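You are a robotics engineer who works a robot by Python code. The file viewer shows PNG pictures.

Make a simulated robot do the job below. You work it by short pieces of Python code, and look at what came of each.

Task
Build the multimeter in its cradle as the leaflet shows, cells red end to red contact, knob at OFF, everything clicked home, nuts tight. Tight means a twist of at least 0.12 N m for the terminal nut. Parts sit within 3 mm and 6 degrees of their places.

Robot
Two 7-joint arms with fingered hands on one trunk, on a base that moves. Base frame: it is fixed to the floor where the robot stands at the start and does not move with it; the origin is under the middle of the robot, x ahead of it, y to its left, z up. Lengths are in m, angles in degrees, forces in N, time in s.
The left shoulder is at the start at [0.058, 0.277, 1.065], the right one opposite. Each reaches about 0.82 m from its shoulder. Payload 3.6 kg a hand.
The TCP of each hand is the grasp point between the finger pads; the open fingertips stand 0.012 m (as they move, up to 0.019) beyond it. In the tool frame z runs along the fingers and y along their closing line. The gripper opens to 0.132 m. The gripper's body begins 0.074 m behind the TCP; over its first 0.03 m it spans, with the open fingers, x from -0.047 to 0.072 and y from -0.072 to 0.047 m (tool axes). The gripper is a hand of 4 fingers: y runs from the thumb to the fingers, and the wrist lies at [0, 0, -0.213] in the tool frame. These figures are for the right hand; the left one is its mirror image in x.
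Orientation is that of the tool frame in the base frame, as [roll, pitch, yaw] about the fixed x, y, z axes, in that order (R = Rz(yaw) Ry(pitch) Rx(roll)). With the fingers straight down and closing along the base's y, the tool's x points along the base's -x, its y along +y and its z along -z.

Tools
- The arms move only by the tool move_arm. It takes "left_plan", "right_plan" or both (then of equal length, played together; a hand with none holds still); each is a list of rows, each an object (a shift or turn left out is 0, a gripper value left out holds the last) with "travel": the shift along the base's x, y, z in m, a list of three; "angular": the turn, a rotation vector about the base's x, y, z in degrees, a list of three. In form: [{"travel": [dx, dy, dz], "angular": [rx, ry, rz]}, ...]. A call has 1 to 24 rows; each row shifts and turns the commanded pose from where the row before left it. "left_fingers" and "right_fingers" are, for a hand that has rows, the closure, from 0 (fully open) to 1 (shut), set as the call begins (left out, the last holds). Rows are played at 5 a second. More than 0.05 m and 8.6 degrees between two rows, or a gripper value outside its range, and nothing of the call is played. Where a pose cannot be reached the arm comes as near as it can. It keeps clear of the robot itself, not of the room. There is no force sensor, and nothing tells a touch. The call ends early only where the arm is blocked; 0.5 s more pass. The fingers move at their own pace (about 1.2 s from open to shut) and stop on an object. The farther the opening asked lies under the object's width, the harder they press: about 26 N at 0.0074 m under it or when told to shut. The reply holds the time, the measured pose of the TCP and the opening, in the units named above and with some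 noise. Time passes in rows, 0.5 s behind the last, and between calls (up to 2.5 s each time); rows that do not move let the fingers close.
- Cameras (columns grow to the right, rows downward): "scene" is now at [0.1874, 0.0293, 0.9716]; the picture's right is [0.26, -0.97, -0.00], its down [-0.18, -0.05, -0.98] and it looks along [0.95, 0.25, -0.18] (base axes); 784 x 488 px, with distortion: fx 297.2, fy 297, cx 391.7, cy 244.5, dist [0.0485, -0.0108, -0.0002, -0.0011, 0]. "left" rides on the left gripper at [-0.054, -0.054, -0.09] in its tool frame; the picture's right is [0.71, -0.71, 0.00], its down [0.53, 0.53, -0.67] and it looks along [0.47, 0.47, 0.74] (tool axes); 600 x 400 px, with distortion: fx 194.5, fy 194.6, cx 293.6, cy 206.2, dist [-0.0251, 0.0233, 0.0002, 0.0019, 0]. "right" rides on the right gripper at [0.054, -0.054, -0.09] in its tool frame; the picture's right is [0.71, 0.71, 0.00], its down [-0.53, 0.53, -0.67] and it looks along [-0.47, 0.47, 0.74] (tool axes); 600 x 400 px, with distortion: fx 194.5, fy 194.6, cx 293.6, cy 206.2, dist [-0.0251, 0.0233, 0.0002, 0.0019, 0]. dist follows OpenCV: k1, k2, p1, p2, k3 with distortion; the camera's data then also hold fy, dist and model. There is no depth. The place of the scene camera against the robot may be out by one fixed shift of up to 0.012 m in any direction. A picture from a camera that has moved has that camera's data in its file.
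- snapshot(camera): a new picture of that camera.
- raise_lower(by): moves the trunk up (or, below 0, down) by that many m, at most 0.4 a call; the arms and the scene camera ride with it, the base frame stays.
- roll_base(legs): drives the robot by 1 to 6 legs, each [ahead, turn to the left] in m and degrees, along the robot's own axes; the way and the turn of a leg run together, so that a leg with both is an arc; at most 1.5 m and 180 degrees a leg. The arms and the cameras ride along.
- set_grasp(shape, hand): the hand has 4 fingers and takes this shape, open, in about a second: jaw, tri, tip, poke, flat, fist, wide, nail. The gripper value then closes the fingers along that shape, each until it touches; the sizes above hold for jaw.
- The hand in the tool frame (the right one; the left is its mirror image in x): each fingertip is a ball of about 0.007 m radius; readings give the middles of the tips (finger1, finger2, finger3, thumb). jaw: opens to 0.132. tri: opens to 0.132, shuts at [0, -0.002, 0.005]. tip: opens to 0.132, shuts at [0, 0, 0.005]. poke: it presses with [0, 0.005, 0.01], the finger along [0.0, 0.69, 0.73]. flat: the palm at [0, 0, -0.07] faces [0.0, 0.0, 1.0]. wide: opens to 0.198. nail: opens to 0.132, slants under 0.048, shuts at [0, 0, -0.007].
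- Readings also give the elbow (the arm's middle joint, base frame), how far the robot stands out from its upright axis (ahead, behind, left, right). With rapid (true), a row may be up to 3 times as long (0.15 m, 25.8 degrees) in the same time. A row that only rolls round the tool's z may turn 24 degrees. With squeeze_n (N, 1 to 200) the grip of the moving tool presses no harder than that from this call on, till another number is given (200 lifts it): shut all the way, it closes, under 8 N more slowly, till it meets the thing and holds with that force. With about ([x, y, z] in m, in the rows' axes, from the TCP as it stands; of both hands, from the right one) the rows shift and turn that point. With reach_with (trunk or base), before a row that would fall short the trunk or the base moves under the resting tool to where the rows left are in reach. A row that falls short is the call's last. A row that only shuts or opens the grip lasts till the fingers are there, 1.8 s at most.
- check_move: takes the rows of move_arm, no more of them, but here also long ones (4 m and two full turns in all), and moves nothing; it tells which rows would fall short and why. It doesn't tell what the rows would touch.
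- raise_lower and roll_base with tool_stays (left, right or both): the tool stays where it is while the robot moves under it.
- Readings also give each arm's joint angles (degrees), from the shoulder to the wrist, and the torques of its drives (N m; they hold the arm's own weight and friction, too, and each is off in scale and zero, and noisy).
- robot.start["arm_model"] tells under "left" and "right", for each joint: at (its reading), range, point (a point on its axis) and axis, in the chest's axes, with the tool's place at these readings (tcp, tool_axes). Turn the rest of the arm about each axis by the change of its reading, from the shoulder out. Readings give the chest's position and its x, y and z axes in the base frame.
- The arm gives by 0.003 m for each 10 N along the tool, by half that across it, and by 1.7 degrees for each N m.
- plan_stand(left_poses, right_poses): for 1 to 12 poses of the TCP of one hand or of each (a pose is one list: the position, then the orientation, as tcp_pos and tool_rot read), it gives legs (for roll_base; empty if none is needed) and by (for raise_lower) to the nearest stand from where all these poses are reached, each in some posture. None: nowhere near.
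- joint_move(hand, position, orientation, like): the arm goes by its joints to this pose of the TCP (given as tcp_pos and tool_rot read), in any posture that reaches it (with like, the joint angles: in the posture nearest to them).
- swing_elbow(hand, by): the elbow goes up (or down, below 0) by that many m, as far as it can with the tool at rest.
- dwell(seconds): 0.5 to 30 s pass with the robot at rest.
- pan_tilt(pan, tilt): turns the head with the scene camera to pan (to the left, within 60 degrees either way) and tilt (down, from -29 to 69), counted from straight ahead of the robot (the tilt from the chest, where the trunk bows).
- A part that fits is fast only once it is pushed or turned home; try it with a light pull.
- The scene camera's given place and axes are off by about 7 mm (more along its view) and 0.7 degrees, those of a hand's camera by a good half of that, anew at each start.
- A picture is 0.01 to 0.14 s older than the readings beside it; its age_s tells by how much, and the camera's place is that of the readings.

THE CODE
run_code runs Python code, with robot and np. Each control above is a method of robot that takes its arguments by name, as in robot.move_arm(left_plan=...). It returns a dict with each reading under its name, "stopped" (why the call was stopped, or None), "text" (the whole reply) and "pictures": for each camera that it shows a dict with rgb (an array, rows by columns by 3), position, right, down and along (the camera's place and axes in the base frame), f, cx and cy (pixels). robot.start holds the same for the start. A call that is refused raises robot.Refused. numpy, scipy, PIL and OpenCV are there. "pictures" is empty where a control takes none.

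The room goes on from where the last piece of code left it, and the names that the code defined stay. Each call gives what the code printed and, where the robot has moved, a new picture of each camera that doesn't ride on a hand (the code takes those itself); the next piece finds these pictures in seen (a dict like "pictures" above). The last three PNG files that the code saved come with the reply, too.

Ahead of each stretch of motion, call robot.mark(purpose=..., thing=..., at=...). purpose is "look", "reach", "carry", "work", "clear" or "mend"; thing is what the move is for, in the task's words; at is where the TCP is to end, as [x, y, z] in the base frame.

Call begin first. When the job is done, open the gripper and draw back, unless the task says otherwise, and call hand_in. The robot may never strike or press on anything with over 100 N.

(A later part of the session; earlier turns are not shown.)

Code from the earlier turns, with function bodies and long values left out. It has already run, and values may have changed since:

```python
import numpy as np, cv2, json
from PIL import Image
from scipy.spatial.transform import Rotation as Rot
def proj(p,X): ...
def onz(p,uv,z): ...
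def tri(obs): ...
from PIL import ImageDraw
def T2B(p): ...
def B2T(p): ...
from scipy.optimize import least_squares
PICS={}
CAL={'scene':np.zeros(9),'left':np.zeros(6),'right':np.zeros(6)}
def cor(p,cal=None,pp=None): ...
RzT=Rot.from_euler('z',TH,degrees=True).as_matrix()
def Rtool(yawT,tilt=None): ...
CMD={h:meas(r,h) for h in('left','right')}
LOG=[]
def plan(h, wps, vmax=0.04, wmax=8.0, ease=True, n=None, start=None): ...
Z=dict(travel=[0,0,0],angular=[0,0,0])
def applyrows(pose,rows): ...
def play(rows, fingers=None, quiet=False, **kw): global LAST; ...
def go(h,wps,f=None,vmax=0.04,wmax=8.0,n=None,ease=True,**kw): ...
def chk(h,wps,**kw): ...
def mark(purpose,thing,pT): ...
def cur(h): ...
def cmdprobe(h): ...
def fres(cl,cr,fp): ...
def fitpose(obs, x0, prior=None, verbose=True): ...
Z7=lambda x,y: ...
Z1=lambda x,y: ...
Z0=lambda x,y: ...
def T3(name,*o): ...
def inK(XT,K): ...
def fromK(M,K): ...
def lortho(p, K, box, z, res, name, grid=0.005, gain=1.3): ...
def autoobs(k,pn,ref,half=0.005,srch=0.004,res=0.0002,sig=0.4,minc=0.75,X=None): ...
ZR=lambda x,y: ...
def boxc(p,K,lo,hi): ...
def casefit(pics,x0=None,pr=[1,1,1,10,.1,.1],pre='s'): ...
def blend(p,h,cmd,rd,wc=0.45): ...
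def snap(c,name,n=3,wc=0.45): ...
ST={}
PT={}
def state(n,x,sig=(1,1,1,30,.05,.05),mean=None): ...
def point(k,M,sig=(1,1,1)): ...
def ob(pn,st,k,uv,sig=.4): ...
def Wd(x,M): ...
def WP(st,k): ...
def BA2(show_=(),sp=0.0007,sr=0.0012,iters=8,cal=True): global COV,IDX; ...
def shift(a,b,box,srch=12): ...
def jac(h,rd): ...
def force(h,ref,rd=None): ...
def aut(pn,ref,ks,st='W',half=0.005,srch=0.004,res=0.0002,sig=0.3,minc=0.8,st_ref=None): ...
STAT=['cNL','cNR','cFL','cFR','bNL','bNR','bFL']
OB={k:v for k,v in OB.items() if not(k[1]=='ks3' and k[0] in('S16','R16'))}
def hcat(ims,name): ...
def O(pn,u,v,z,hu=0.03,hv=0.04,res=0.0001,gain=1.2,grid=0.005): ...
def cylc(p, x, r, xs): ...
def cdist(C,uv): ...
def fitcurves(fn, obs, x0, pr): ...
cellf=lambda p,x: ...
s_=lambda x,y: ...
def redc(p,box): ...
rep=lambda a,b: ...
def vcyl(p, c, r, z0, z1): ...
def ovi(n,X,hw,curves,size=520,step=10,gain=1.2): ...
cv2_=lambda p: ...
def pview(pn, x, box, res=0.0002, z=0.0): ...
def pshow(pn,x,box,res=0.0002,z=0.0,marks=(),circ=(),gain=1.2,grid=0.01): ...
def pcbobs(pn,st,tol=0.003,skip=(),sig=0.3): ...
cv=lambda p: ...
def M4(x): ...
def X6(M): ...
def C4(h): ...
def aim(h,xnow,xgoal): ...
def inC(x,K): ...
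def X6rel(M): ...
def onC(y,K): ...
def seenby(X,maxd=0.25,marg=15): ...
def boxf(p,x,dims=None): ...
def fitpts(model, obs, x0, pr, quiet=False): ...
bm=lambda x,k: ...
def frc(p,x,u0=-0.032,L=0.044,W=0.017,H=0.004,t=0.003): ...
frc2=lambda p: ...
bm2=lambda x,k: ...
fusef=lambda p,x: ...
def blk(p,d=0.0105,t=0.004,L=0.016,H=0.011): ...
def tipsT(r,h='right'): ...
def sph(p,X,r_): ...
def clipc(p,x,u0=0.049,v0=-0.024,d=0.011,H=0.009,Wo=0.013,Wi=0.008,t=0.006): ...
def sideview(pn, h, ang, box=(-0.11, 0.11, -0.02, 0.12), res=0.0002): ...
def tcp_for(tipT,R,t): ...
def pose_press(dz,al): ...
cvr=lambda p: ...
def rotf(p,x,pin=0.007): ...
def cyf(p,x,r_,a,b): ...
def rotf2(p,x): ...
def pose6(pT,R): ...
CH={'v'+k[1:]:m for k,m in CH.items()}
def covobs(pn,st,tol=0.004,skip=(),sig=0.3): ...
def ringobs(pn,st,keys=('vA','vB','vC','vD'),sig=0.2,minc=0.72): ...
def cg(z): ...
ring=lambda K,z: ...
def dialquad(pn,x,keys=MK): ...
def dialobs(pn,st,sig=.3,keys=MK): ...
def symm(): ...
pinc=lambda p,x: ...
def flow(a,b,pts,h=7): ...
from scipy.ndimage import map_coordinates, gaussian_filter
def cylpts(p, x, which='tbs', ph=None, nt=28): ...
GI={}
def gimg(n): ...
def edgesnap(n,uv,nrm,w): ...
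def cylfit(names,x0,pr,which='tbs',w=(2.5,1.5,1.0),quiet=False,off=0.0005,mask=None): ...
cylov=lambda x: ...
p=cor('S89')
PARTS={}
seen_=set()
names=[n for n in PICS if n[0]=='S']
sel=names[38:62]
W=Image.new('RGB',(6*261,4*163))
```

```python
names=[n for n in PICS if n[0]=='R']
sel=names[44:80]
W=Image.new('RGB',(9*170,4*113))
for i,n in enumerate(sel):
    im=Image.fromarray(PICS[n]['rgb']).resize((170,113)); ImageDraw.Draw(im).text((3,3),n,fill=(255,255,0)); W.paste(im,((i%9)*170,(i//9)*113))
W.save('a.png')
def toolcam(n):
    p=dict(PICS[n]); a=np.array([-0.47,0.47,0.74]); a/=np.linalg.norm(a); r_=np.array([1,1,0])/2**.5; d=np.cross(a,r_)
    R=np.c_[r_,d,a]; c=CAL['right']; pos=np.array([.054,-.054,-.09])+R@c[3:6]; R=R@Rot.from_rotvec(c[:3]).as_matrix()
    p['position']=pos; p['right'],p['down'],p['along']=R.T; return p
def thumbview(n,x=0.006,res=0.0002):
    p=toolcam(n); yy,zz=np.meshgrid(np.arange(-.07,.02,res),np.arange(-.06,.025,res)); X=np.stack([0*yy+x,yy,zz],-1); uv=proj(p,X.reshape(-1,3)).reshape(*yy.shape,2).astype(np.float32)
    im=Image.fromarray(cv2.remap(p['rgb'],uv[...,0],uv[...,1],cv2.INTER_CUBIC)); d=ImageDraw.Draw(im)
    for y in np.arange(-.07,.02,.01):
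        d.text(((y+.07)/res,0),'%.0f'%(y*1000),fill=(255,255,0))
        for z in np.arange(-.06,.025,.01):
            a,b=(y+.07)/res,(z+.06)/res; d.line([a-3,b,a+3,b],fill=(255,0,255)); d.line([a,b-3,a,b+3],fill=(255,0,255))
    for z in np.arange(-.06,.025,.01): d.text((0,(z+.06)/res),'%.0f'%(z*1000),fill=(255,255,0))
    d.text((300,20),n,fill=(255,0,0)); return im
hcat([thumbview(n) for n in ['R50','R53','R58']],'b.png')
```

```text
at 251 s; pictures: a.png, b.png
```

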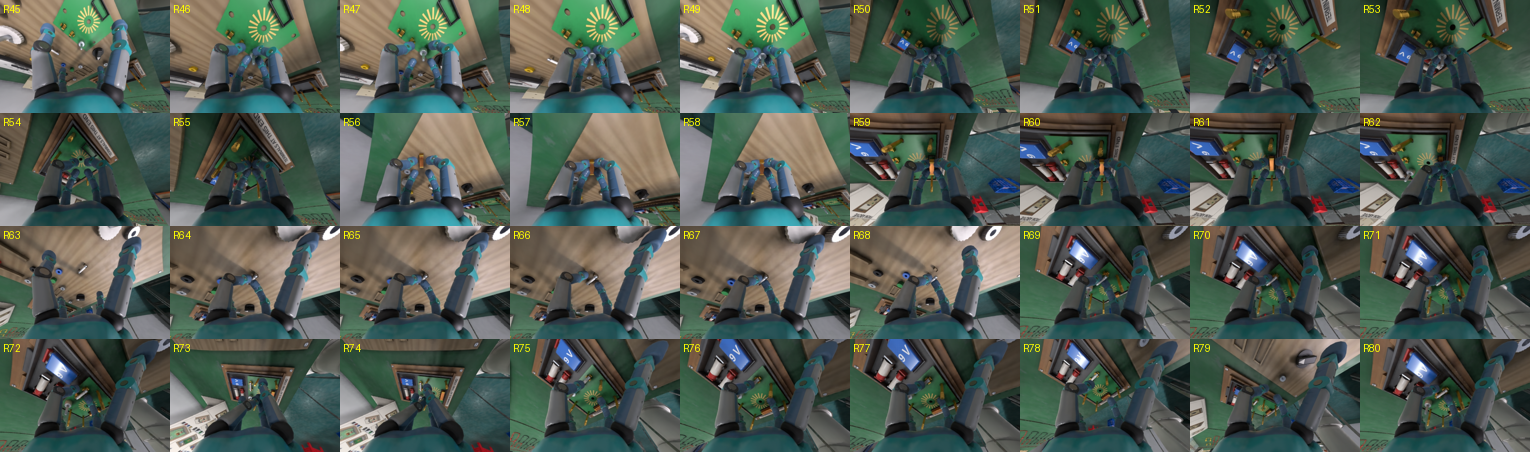

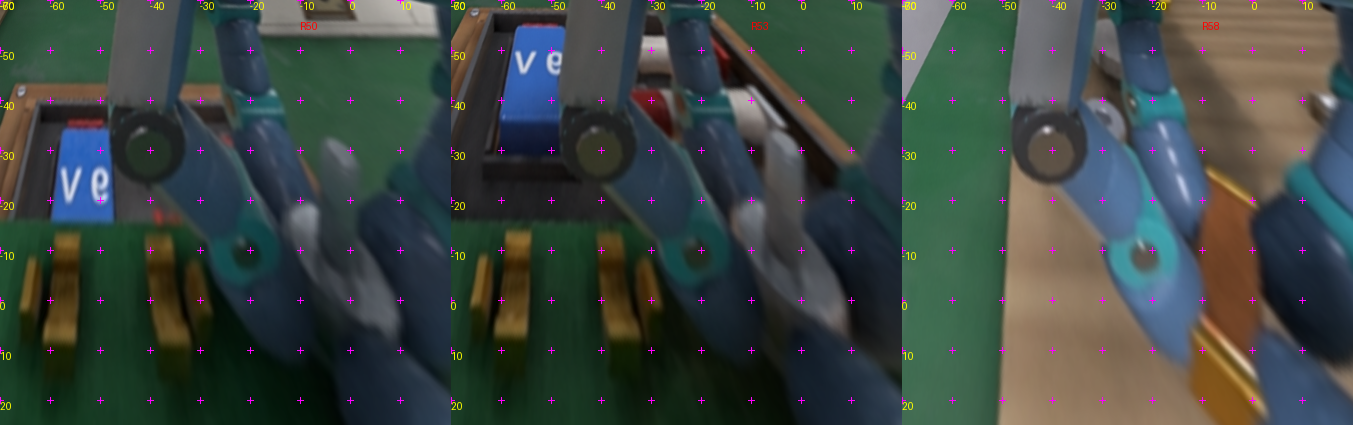

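```python
sk=cylfit(['S89'],[0.499,-0.065,.8063,.809,.02],[.01,.01,.0001,.002,.003],which='b',w=(3,2,1))
p=cor('S89')
for z in (.822,.826,.83):
    print(z,[B2T(onz(p,np.array(uv,float),z)).round(4).tolist() for uv in [(507,222.5),(522.5,226),(518,232.5),(549.5,238.5),(544.5,245.5),(504,227.5),(509.5,220.8)]])
print(seenby([0.5,-0.066,0.82],0.22))
L=seenby([0.5,-0.066,0.82],0.22)
hcat([ovi(n,[0.5,-0.066,0.818],40,None,size=380,gain=1.6) for n,_ in L[:4]],'a.png')
hcat([ovi(n,[0.5,-0.066,0.818],40,None,size=380,gain=1.6) for n,_ in L[4:8]],'b.png')
```

```text
cyl [ 0.4978 -0.0665  0.8063  0.809   0.0181] +- [0.9 1.  0.1 2.  0.7] off [-0. -0.] rms 0.09
0.822 [[0.5231, -0.0595, 0.822], [0.5169, -0.072, 0.822], [0.5088, -0.0643, 0.822], [0.4985, -0.0891, 0.822], [0.4905, -0.0806, 0.822], [0.5166, -0.0541, 0.822], [0.5252, -0.0628, 0.822]]
0.826 [[0.5189, -0.0567, 0.826], [0.5128, -0.0689, 0.826], [0.5049, -0.0614, 0.826], [0.4948, -0.0856, 0.826], [0.487, -0.0774, 0.826], [0.5125, -0.0514, 0.826], [0.5209, -0.0599, 0.826]]
0.83 [[0.5147, -0.0538, 0.83], [0.5087, -0.0658, 0.83], [0.5009, -0.0585, 0.83], [0.4911, -0.0821, 0.83], [0.4835, -0.0741, 0.83], [0.5084, -0.0487, 0.83], [0.5167, -0.057, 0.83]]
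[('R45', np.float64(0.187)), ('R46', np.float64(0.154)), ('R47', np.float64(0.16)), ('R48', np.float64(0.149)), ('R49', np.float64(0.182)), ('R79', np.float64(0.174))]
at 251 s; pictures: a.png, b.png
```

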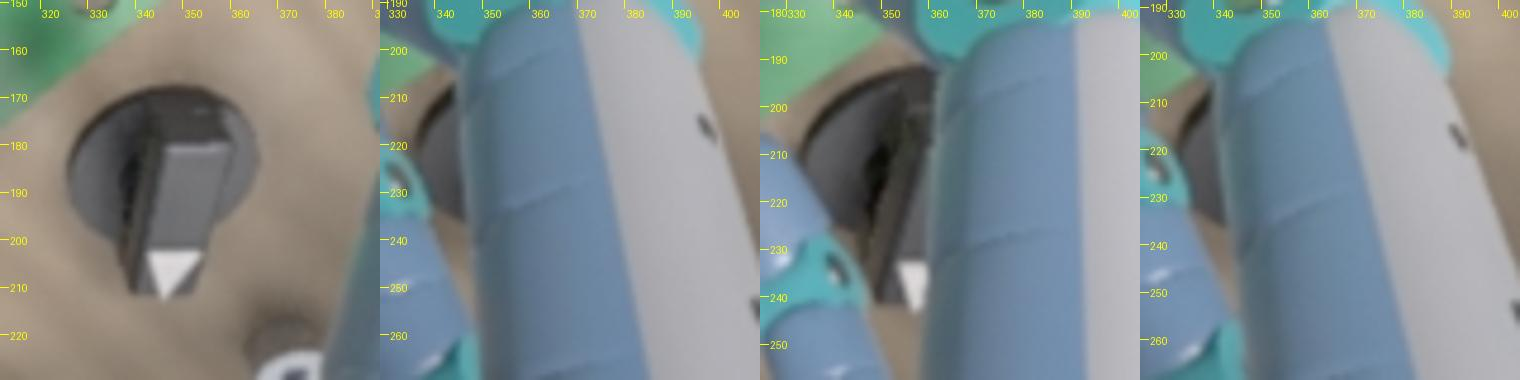

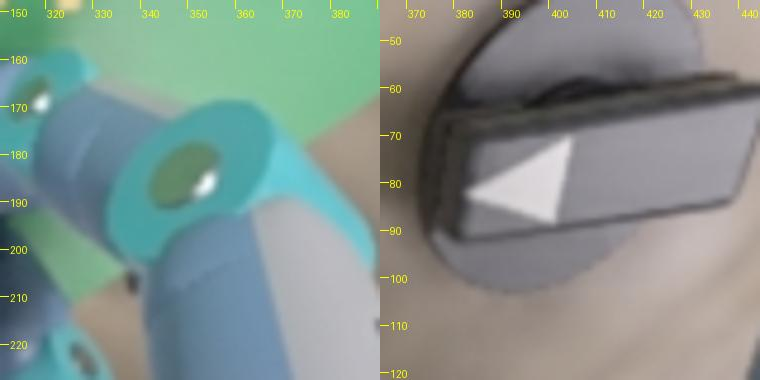

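```python
o=dict(tip=[('S89',(506.5,222.3)),('R45',(346.2,212.6)),('R79',(382,82))],bR=[('S89',(522.6,225.8)),('R45',(342.2,202.4)),('R79',(405,69.8))],bL=[('S89',(518.3,232.6)),('R45',(354,202.2)),('R79',(401.6,88.8))])
for k,v in o.items():
    X,e=tri([(cor(n),np.array(uv,float)) for n,uv in v]); print(k,B2T(X).round(4),e)
def rkc(p,x,H=0.0225):
    return cyf(p,x,0.018,0,0.003)[:2]+boxf(p,x,(0.036,0.012,H))+[proj(p,Wd(x,[[.018,0,H],[.006,.005,H],[.006,-.005,H],[.018,0,H]]))]
xk=np.array([0.4983,-0.0665,.8063,47,0,0])
hcat([ovi(n,[0.5,-0.066,0.818],hw,lambda p:rkc(p,xk),size=480,gain=1.6) for n,hw in [('S89',32),('R45',32),('R79',45)]],'a.png')
for y in (135,225):
    print(y); chk('right',[([0.5958,0.153,0.90],None),([0.638,-0.076,0.86],y-180.2),([0.638,-0.076,0.82],None),([0.538,0.176,0.89],None),([0.538,0.176,0.86],None)])
for y in (227,47,137):
    print(y); chk('right',[([0.5958,0.153,0.90],None),([0.498,-0.0665,0.87],y-180.2),([0.498,-0.0665,0.825],None)])
```

```text
tip [ 0.5167 -0.0553  0.8279] [[0.5, 0.3], [-0.0, 0.4], [-0.5, 0.1]]
bR [ 0.5112 -0.0682  0.8276] [[0.4, 0.1], [0.8, 0.2], [-0.4, -1.1]]
bL [ 0.5034 -0.061   0.8275] [[0.4, -0.2], [0.7, -0.1], [-0.7, -0.6]]
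135
every row is in reach
right fingertips at the last pose, as now bent (base frame): [[0.441, 0.305, 0.856], [0.54, 0.313, 0.854], [0.565, 0.216, 0.856], [0.466, 0.211, 0.854]]
225
every row is in reach
right fingertips at the last pose, as now bent (base frame): [[0.459, 0.2, 0.856], [0.45, 0.298, 0.854], [0.547, 0.324, 0.856], [0.553, 0.225, 0.854]]
227
right hand would fall short: row 2 (row 2: joint 4, 6 at its end (1 is at the shoulder); short by 0.017 m and 3.0 degrees; another posture of the arm reaches the last pose; with reach_with the robot looks for a place from which the rows are in reach)
right fingertips at the last pose, as now bent (base frame): [[0.461, -0.047, 0.821], [0.449, 0.051, 0.819], [0.545, 0.08, 0.821], [0.554, -0.019, 0.819]]
47
right hand would fall short: row 2 (row 2: joint 4, 6 at its end (1 is at the shoulder); short by 0.017 m and 8.0 degrees; another posture of the arm reaches the last pose; with reach_with the robot looks for a place from which the rows are in reach)
right fingertips at the last pose, as now bent (base frame): [[0.544, 0.078, 0.821], [0.556, -0.02, 0.819], [0.46, -0.049, 0.821], [0.451, 0.05, 0.819]]
137
right hand would fall short: row 2 (row 2: joint 4, 6 at its end (1 is at the shoulder); short by 0.018 m and 3.0 degrees; another posture of the arm reaches the last pose; with reach_with the robot looks for a place from which the rows are in reach)
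right fingertips at the last pose, as now bent (base frame): [[0.44, 0.057, 0.821], [0.538, 0.069, 0.819], [0.566, -0.027, 0.821], [0.468, -0.036, 0.819]]
at 251 s; pictures: scene, a.png
```

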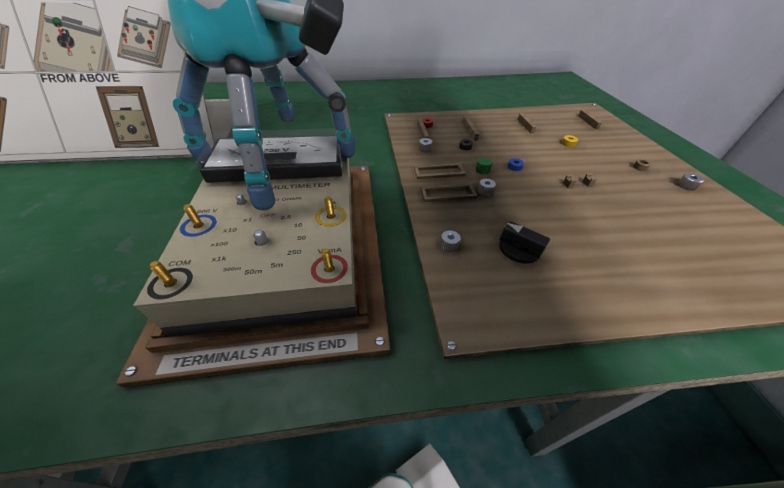

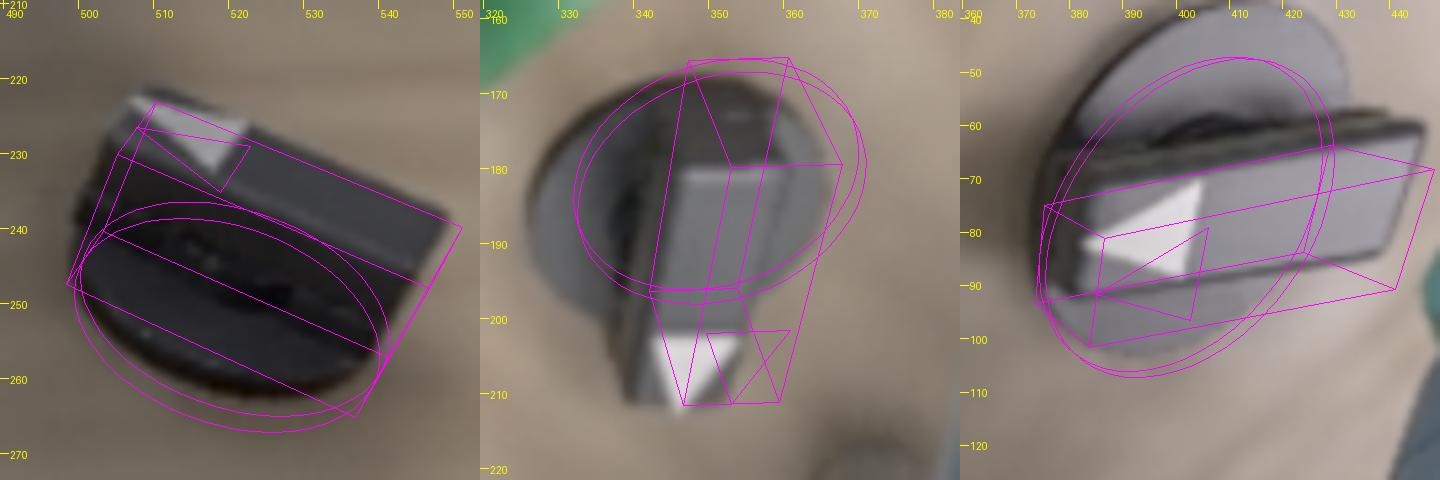

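```python
mark('clear','meter',[0.5958,0.1525,0.905])
rows=plan('right',[([0.5958,0.1525,0.868],None)],n=1)+[Z,Z]
rows+=plan('right',[([0.5958,0.1525,0.905],None)],n=3,start=applyrows(CMD['right'],rows))
r=play({'right':rows},{'right':0.0})
G=np.array([0.6382,-0.0763])
mark('reach','green knob',[*G,0.820])
LAST=robot.set_grasp(shape='jaw',hand='right')
r=go('right',[([0.615,0.03,0.90],22),([*G,0.865],Rtool(225)),([*G,0.838],None)],f=0.81,vmax=0.035)
print(tipsT(r))
snap('right','R107'); snap('scene','S90')
print(aut('S90','S74',STAT)); BA2([])
x=PARTS['green']
g1=cylfit(['R107'],x,[.004,.004,.0001,.0003,.0002],w=(4,2,1))
hcat([ovi('R107',x[[0,1,3]],70,cylov(g1),size=700),ovi('S90',x[[0,1,3]],45,cylov(x),size=700)],'a.png')
ovi('S90',[0.54,0.151,0.85],(140,105),None,size=800).save('b.png')
```

```text
t252.3 right T[0.5946 0.153  0.9057] yaw -179.5 err mm [-1.2  0.5  0.7] deg [ 0.08 -0.25  0.34] open 0.1315 stop None
   q [72.1, 32.5, -62.1, 98.9, 77.3, -97.2, 11.8] tq [13.17, 3.91, 6.99, 1.53, 0.0, 0.15, 0.27]
t255.7 right T[ 0.637  -0.0748  0.8382] yaw -134.8 err mm [-1.2  1.5  0.2] deg [ 0.28 -0.14  0.2 ] open 0.0253 stop None
   q [49.3, 70.6, -59.8, 120.9, 75.1, -81.9, -49.8] tq [8.33, 7.27, 6.03, 1.97, -0.19, 0.2, 0.32]
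[[ 0.6266 -0.085   0.8354]
 [ 0.6278 -0.0654  0.8355]
 [ 0.6463 -0.0661  0.8356]
 [ 0.6508 -0.0883  0.8344]]
{'cNL': [-0.3, 0.1], 'cNR': [-0.2, 0.2], 'cFR': [-0.4, 0.1], 'bNL': [-0.1, 0.3], 'bFL': [-0.1, 0.3]}
cyl [ 0.6365 -0.0754  0.8063  0.819   0.0084] +- [0.5 0.5 0.1 0.3 0.1] off [-0.  0.] rms 0.27
at 256 s; pictures: scene, a.png, b.png
```

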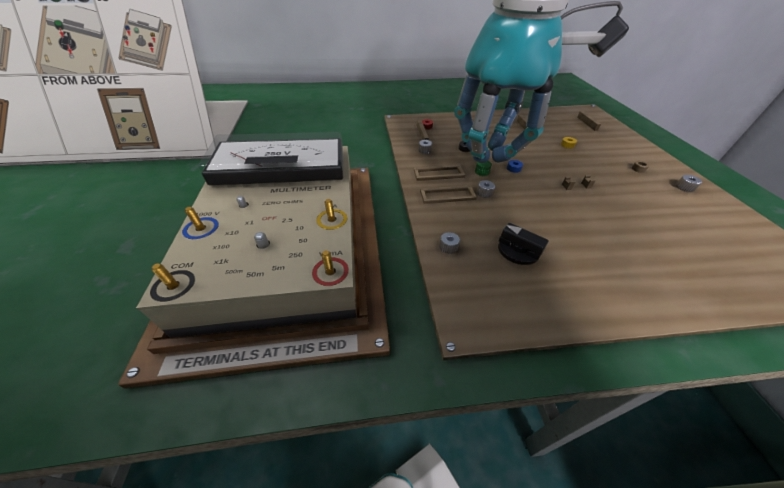

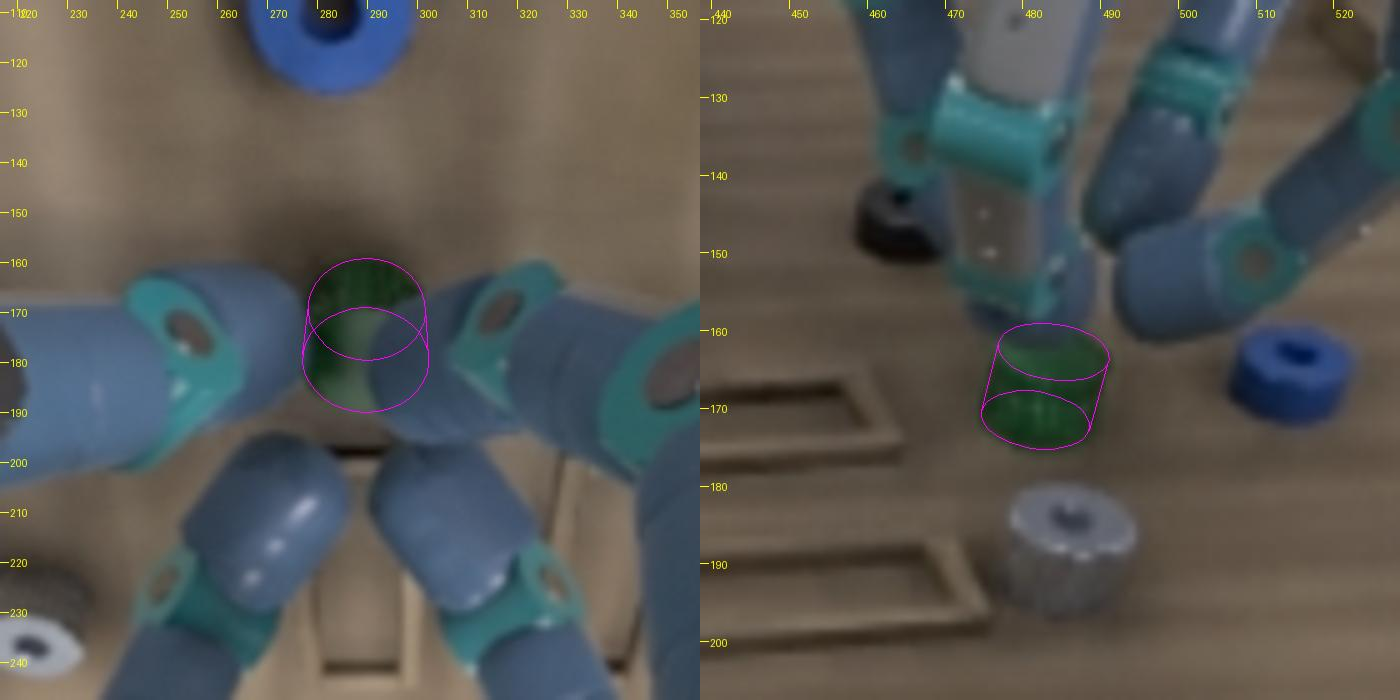

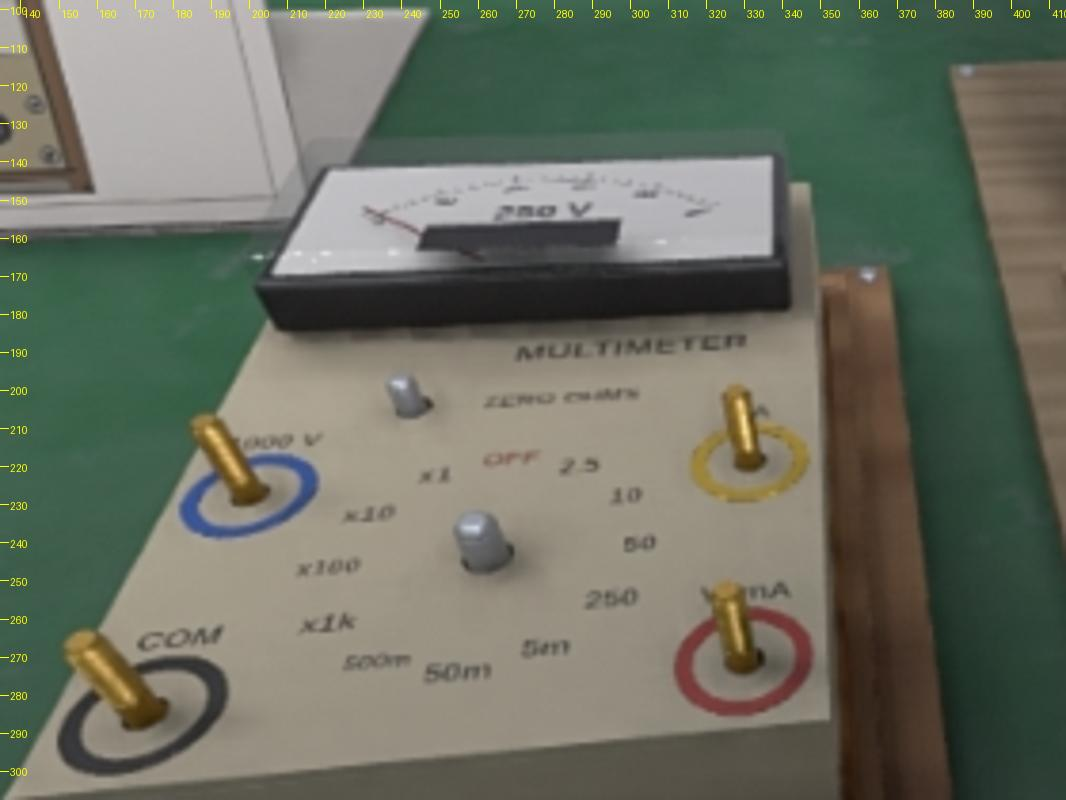

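```python
G=np.array([0.6372,-0.0760])
r=go('right',[([*G,0.835],None)],f=0.78,n=2)
print((np.array(r['right_fingertips'])*1000).round(0))
```

```text
t256.4 right T[ 0.6382 -0.0757  0.8351] yaw -134.8 err mm [1.  0.3 0.1] deg [ 0.21 -0.07  0.2 ] open 0.0279 stop None
   q [49.0, 70.2, -60.0, 120.8, 74.6, -81.8, -49.7] tq [8.4, 7.44, 6.3, 1.8, -0.15, 0.23, 0.28]
[[ 21.   0.   5.]
 [  0.  21.   6.]
 [-21.   0.   6.]
 [ -0. -21.   5.]]
at 256 s; pictures: scene
```

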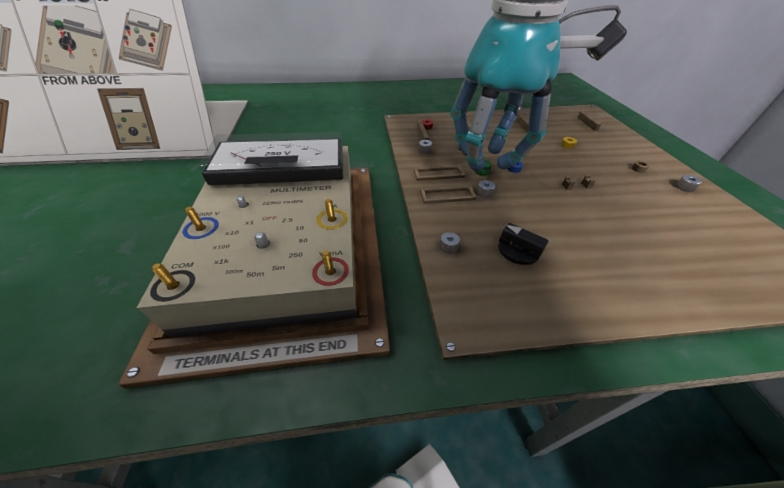

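```python
r=go('right',[([*G,0.8198],None)],n=2)
print((np.array(r['right_fingertips'])*1000).round(0))
r=play({'right':[Z]},{'right':1.0},squeeze_n=15)
print((np.array(r['right_fingertips'])*1000).round(0))
snap('right','R108'); snap('scene','S91')
g1=cylfit(['R108'],[*G,.8063,.8187,.0086],[.004,.004,.0001,.0003,.0002],w=(3,2,1))
hcat([ovi('R108',x[[0,1,3]],50,cylov(g1),size=700,gain=1.6),ovi('S91',x[[0,1,3]],35,cylov(x),size=700,gain=1.4)],'a.png')
```

```text
t257.1 right T[ 0.6362 -0.074   0.8196] yaw -134.8 err mm [-1.   2.  -0.2] deg [0.28 0.   0.2 ] open 0.0279 stop None
   q [47.7, 69.2, -61.0, 119.7, 72.7, -80.5, -50.0] tq [8.56, 7.65, 6.56, 1.91, -0.18, 0.17, 0.27]
[[ 21.   0.   5.]
 [  0.  21.   6.]
 [-21.   0.   6.]
 [ -0. -21.   5.]]
t258.6 right T[ 0.6366 -0.0743  0.82  ] yaw -134.8 err mm [-0.6  1.7  0.2] deg [ 0.21 -0.07  0.2 ] open 0.0128 stop None
   q [47.8, 69.3, -61.0, 119.7, 72.7, -80.6, -50.0] tq [8.28, 7.1, 6.24, 2.11, -0.1, 0.2, 0.25]
[[ 11.  -1.   5.]
 [ -0.  15.   5.]
 [-14.  -1.   5.]
 [  0.  -9.   4.]]
cyl [ 0.6361 -0.0737  0.8063  0.8188  0.0087] +- [0.5 0.6 0.1 0.3 0.1] off [-0.  0.] rms 0.23
at 259 s; pictures: scene, a.png
```

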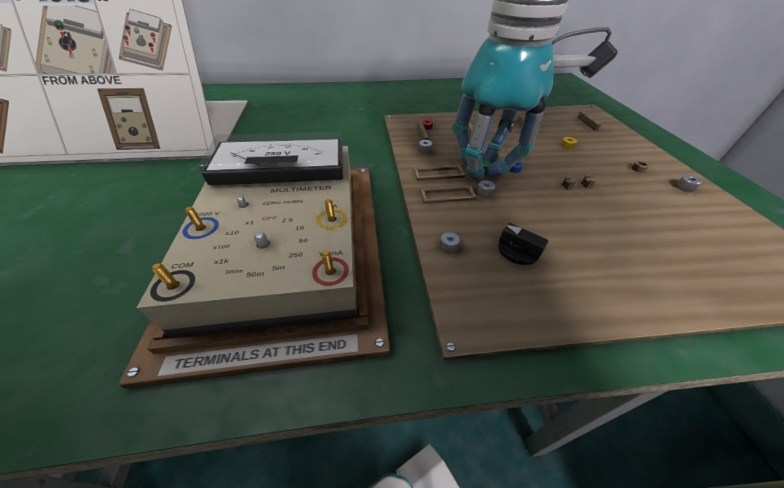

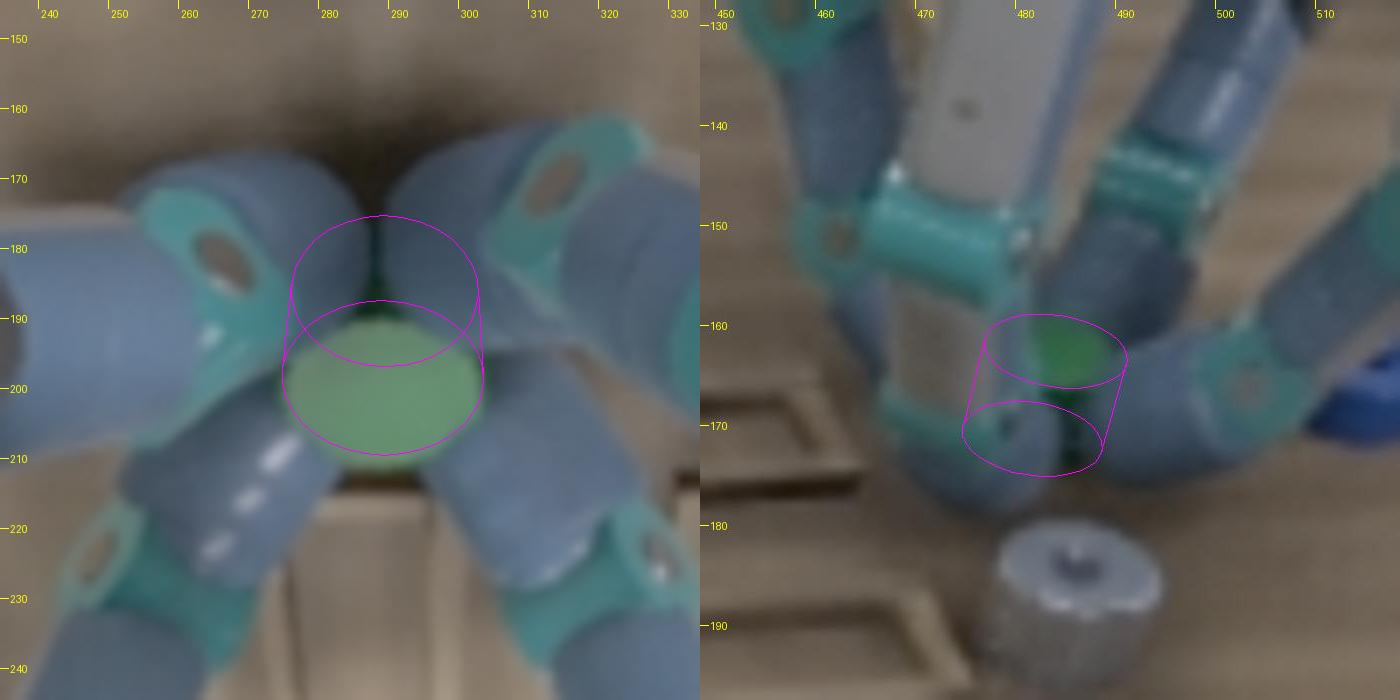

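```python
print('cmd err',cmdprobe('right'))
g1=cylfit(['R108'],[.636,-.0725,.8063,.8187,.0087],[.004,.004,.0001,.0001,.0004],which='t',w=(1.5,1,1),off=1e-5)
pR=cor('R108')
def camtool(n):
    # tool pose (4x4, base) implied by the corrected camera of picture n
    p=cor(n); t=toolcam(n); A=np.eye(4); A[:3,:3]=np.c_[p['right'],p['down'],p['along']]; A[:3,3]=p['position']; B=np.eye(4); B[:3,:3]=np.c_[t['right'],t['down'],t['along']]; B[:3,3]=t['position']
    return A@np.linalg.inv(B)
Mt=camtool('R108'); print('tool by cam',B2T(Mt[:3,3]), 'cmd',cur('right'))
top=np.linalg.inv(Mt)@np.r_[T2B(g1[[0,1,3]]),1]; print('knob top in tool',top[:3]*1000)
state('cc3',ST['cc2']['x'],(.003,.003,.001,1,.2,.2)); print(aut('S91','S74',STAT))
print(ringobs('S90','cc3',minc=.6),ringobs('S91','cc3',minc=.6)); BA2(['cc3'])
CC=ST['cc3']['x']; pot0=B2T(Wd(CC,[[0,0.024,0]]))[0] if Wd(CC,[[0,0.024,0]]).ndim>1 else None; print(pot0)
pot=cylfit(['S90','S91'],[pot0[0],pot0[1],.8518,.860,.0028],[.002,.002,.0001,.002,.0005],which='s',w=(1.5,1,1),off=1e-4)
ro0=B2T(Wd(CC,[[-0.049,0,0]])[0]); print(ro0)
hcat([ovi('R108',g1[[0,1,3]],25,cylov(g1),size=500,gain=1.6),ovi('S90',[*pot0[:2],.856],12,cylov([*pot0[:2],.8518,.8605,.0028]),size=500),ovi('S90',[*ro0[:2],.856],14,cylov([*ro0[:2],.8518,.8615,.0037]),size=500)],'a.png')
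print({k:PT[k]['x'].round(4).tolist() for k in list(CH)+['vA','vB','vC','vD']})
```

```text
cmd err [[-0.8538  0.8644 -0.8   ]
 [-0.4397  0.2075 -0.1   ]
 [-1.5046  1.0688 -0.1   ]
 [ 0.6225  0.1957 -0.    ]]
cyl [ 0.6362 -0.0716  0.8063  0.8187  0.0086] +- [0.1 0.1 0.1 0.1 0.1] off [0. 0.] rms 0.26
tool by cam [ 0.637  -0.0754  0.8206] cmd [ 0.6372 -0.076   0.8198]
knob top in tool [-2.0844  3.2485  1.9091]
{'cNL': [-0.1, -0.1], 'cNR': [-0.1, -0.0], 'cFR': [-0.5, 0.0], 'bNL': [-0.0, 0.1], 'bFL': [0.3, -0.5]}
{'vA': [0.4, 0.4, 0.82], 'vC': [0.5, 0.4, 0.89], 'vD': [0.4, 0.4, 0.87]} {'vA': [0.3, 0.4, 0.82], 'vC': [0.4, 0.3, 0.89], 'vD': [0.3, 0.3, 0.86]}
state cc3 [0.5381 0.1519 0.8518] [ 0.71  0.07 -0.08] +- [0.3 0.3 0.4] [0.12 0.15 0.14]
[0.5378 0.1759 0.8518]
cyl [0.5376 0.1763 0.8518 0.86   0.0031] +- [1.8 0.9 0.1 2.  0.1] off [ 0. -0. -0.  0.] rms 0.16
[0.4891 0.1513 0.8517]
{'vA': [-0.081, -0.05, 0.0], 'vB': [-0.026, -0.0499, -0.0], 'vC': [-0.081, 0.05, -0.0], 'vD': [-0.026, 0.05, 0.0], 'v0': [-0.049, -0.0001, -0.0], 'vP': [-0.0005, 0.0236, 0.0], 'vM1': [0.0564, -0.0352, -0.0], 'vM2': [0.0567, 0.0347, -0.0]}
at 259 s; pictures: scene, a.png
```

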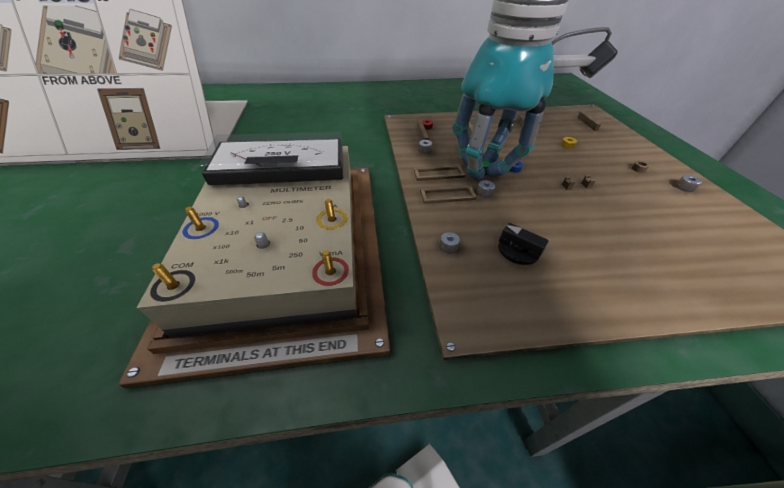

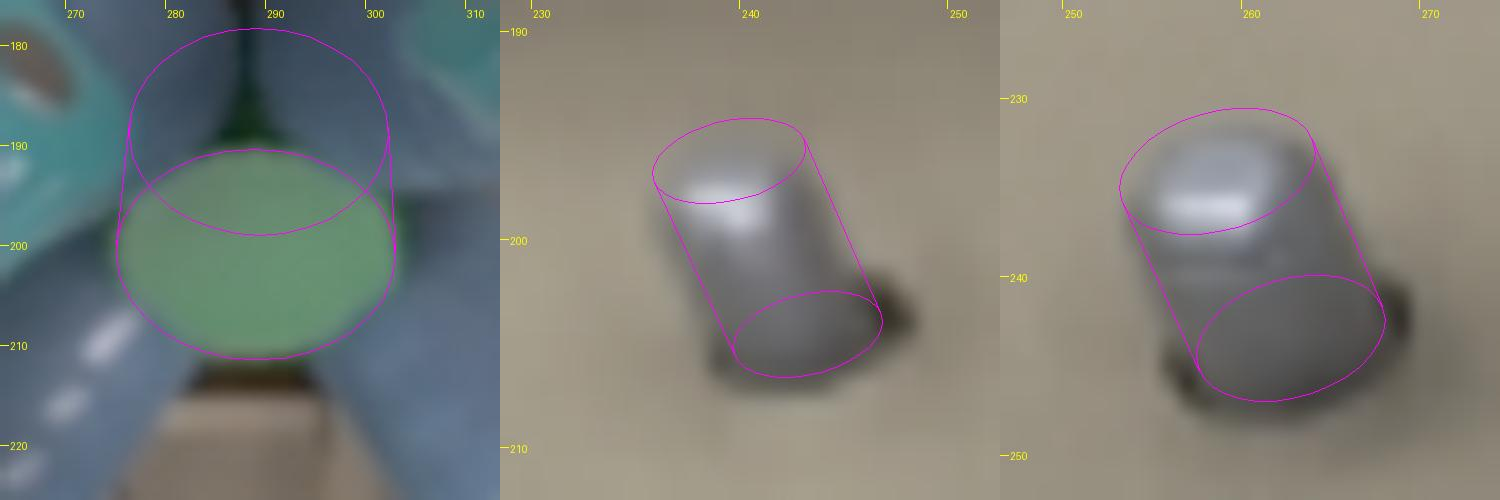

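```python
gk=np.array([-0.0019,0.0031,0.0019])   # knob top in tool
def tcp_for(pT,off,R=None):
    R=CMD['right'][1] if R is None else R
    return np.array(pT)-B2T(R@off)
pot=np.array([0.5376,0.1761])
tg=tcp_for([*pot,0.880],gk); print(tg)
mark('carry','green knob',[*tg[:2],0.867])
r=go('right',[([*G,0.85],None),([0.615,-0.02,0.897],None),([0.55,0.15,0.90],None),(tg,None)],vmax=0.035)
print((np.array(r['right_fingertips'])*1000).round(0))
snap('right','R109'); snap('scene','S92'); snap('left','L19')
print(aut('S92','S74',STAT),ringobs('S92','cc3',minc=.6),ringobs('R109','cc3',minc=.6),aut('R109','R45',STAT,minc=.7))
BA2(['cc3','R109'])
Image.fromarray(cor('R109')['rgb']).resize((1200,800),Image.BICUBIC).save('a.png')
Mt=camtool('R109'); kt=B2T((Mt@np.r_[gk,1])[:3]); print('knob top',kt)
cv=lambda p:vcyl(p,kt[:2],.0087,kt[2]-.0124,kt[2])+vcyl(p,pot,.003,.8518,.8593)
hcat([ovi('R109',kt,40,cv,size=500,gain=1.4),ovi('S92',kt-[0,0,.01],35,cv,size=500),ovi('L19',kt-[0,0,.01],25,cv,size=500)],'b.png')
```

```text
[0.5384 0.1726 0.8819]
t261.5 right T[0.5364 0.1745 0.8816] yaw -134.8 err mm [-2.1  2.  -0.3] deg [ 0.21 -0.07  0.2 ] open 0.0126 stop None
   q [72.8, 26.7, -67.0, 102.4, 75.6, -95.1, -22.9] tq [11.71, 3.38, 6.52, 1.88, -0.18, 0.28, 0.27]
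[[ 11.   0.   4.]
 [  0.  14.   5.]
 [-14.  -1.   5.]
 [  1. -10.   5.]]
{'cNL': [-0.0, -0.1], 'cNR': [-0.0, -0.1], 'cFR': [-0.7, -0.2], 'bNL': [0.0, -0.0], 'bFL': [0.6, -1.0]} {'vA': [-0.0, -0.1, 0.84], 'vC': [-0.1, -0.1, 0.88], 'vD': [-0.1, -0.2, 0.82]} {'vC': [0.0, 0.3, 0.62]} {}
state cc3 [0.5381 0.1519 0.8518] [ 0.71  0.06 -0.08] +- [0.3 0.2 0.4] [0.11 0.14 0.13]
R109 cc3 {'vC': [0.0, -0.0]}
   pp [-0.01 -0.    0.01] [-0.1 -0.2 -0.1]
knob top [0.5365 0.1773 0.8802]
at 261 s; pictures: scene, a.png, b.png
```

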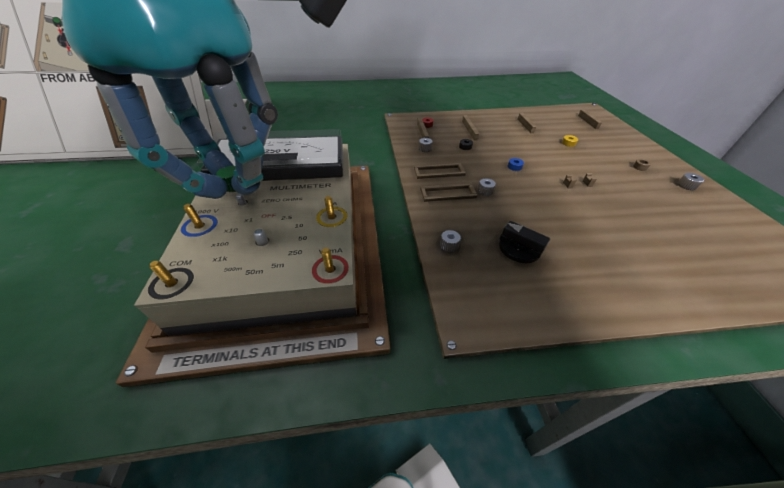

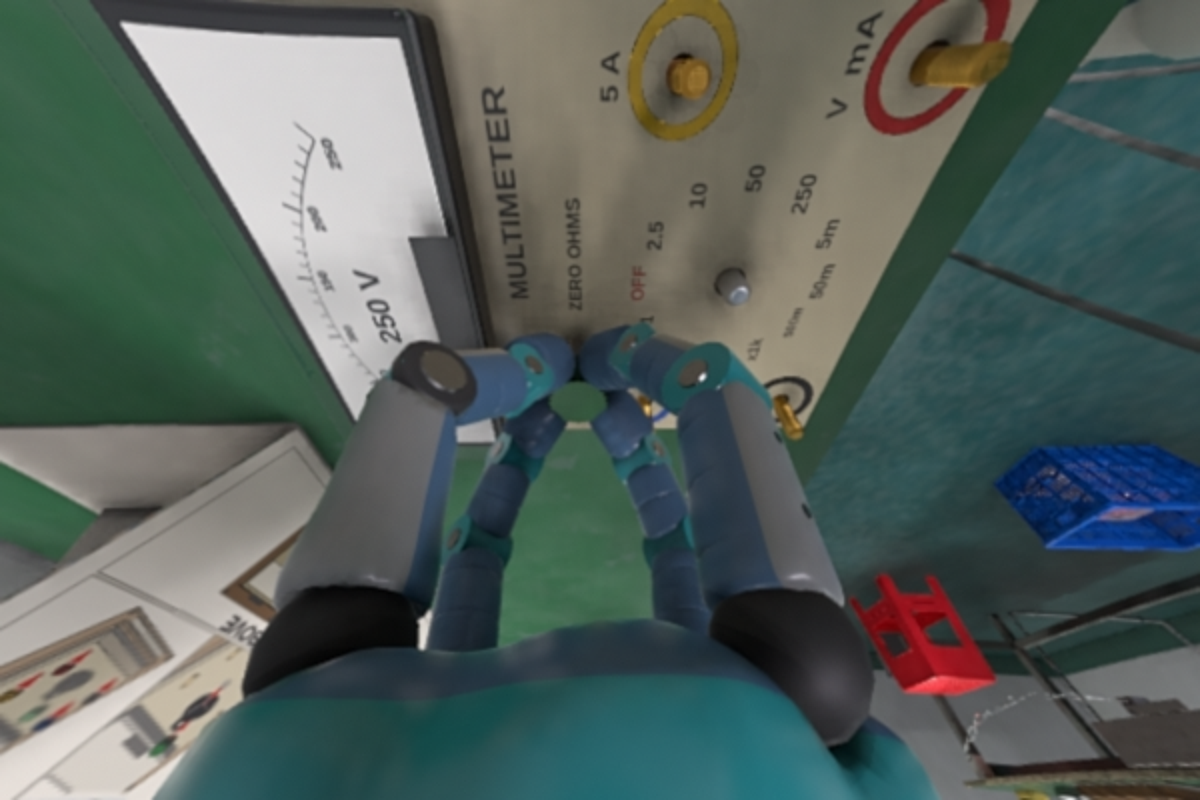

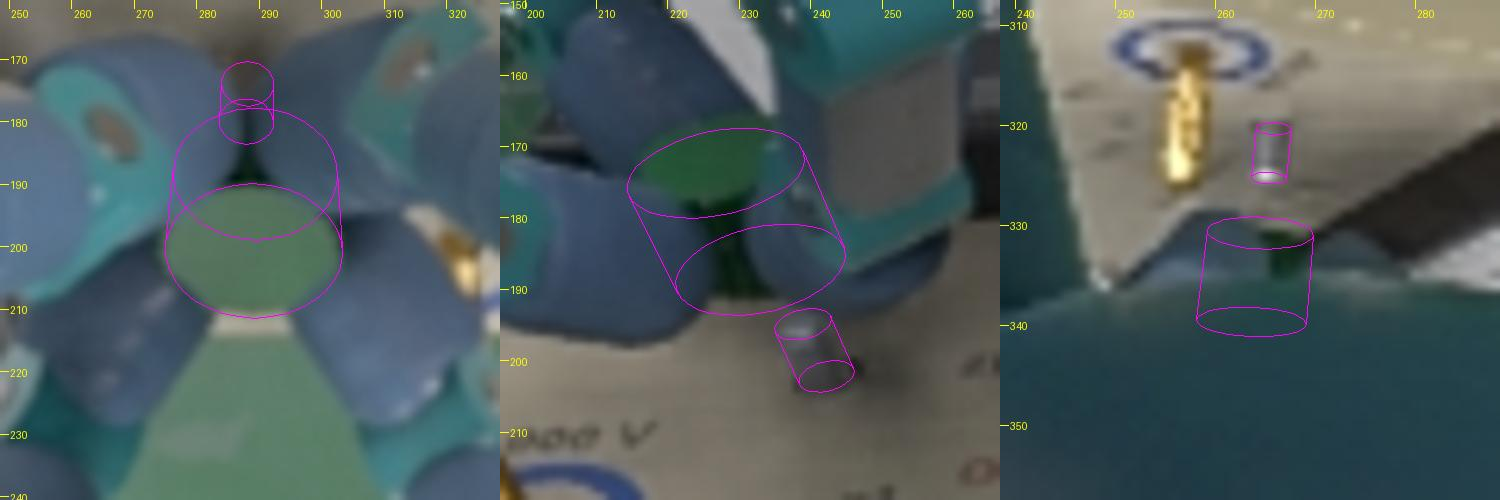

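```python
print(sorted({(n,s) for (n,s,k) in OB if k in CH}))
CC=ST['cc3']['x']
ims=[pshow(n,CC,(-0.098,0.035,-0.068,0.068),0.0002,gain=1.1) for n in ['R109','S90']]
hcat(ims,'a.png')
```

```text
[('R100', 'ch5'), ('R109', 'cc3'), ('R92', 'ct'), ('R93', 'ct'), ('R94', 'ct'), ('R96', 'ch'), ('R97', 'ch2'), ('R98', 'ch3'), ('R99', 'ch4'), ('S68', 'ct'), ('S73', 'ct'), ('S77', 'ch'), ('S78', 'ch2'), ('S79', 'ch3'), ('S80', 'ch4'), ('S81', 'ch5'), ('S82', 'cc'), ('S83', 'cc'), ('S84', 'cc'), ('S85', 'cc'), ('S87', 'cc2'), ('S90', 'cc3'), ('S91', 'cc3'), ('S92', 'cc3')]
at 261 s; pictures: a.png
```

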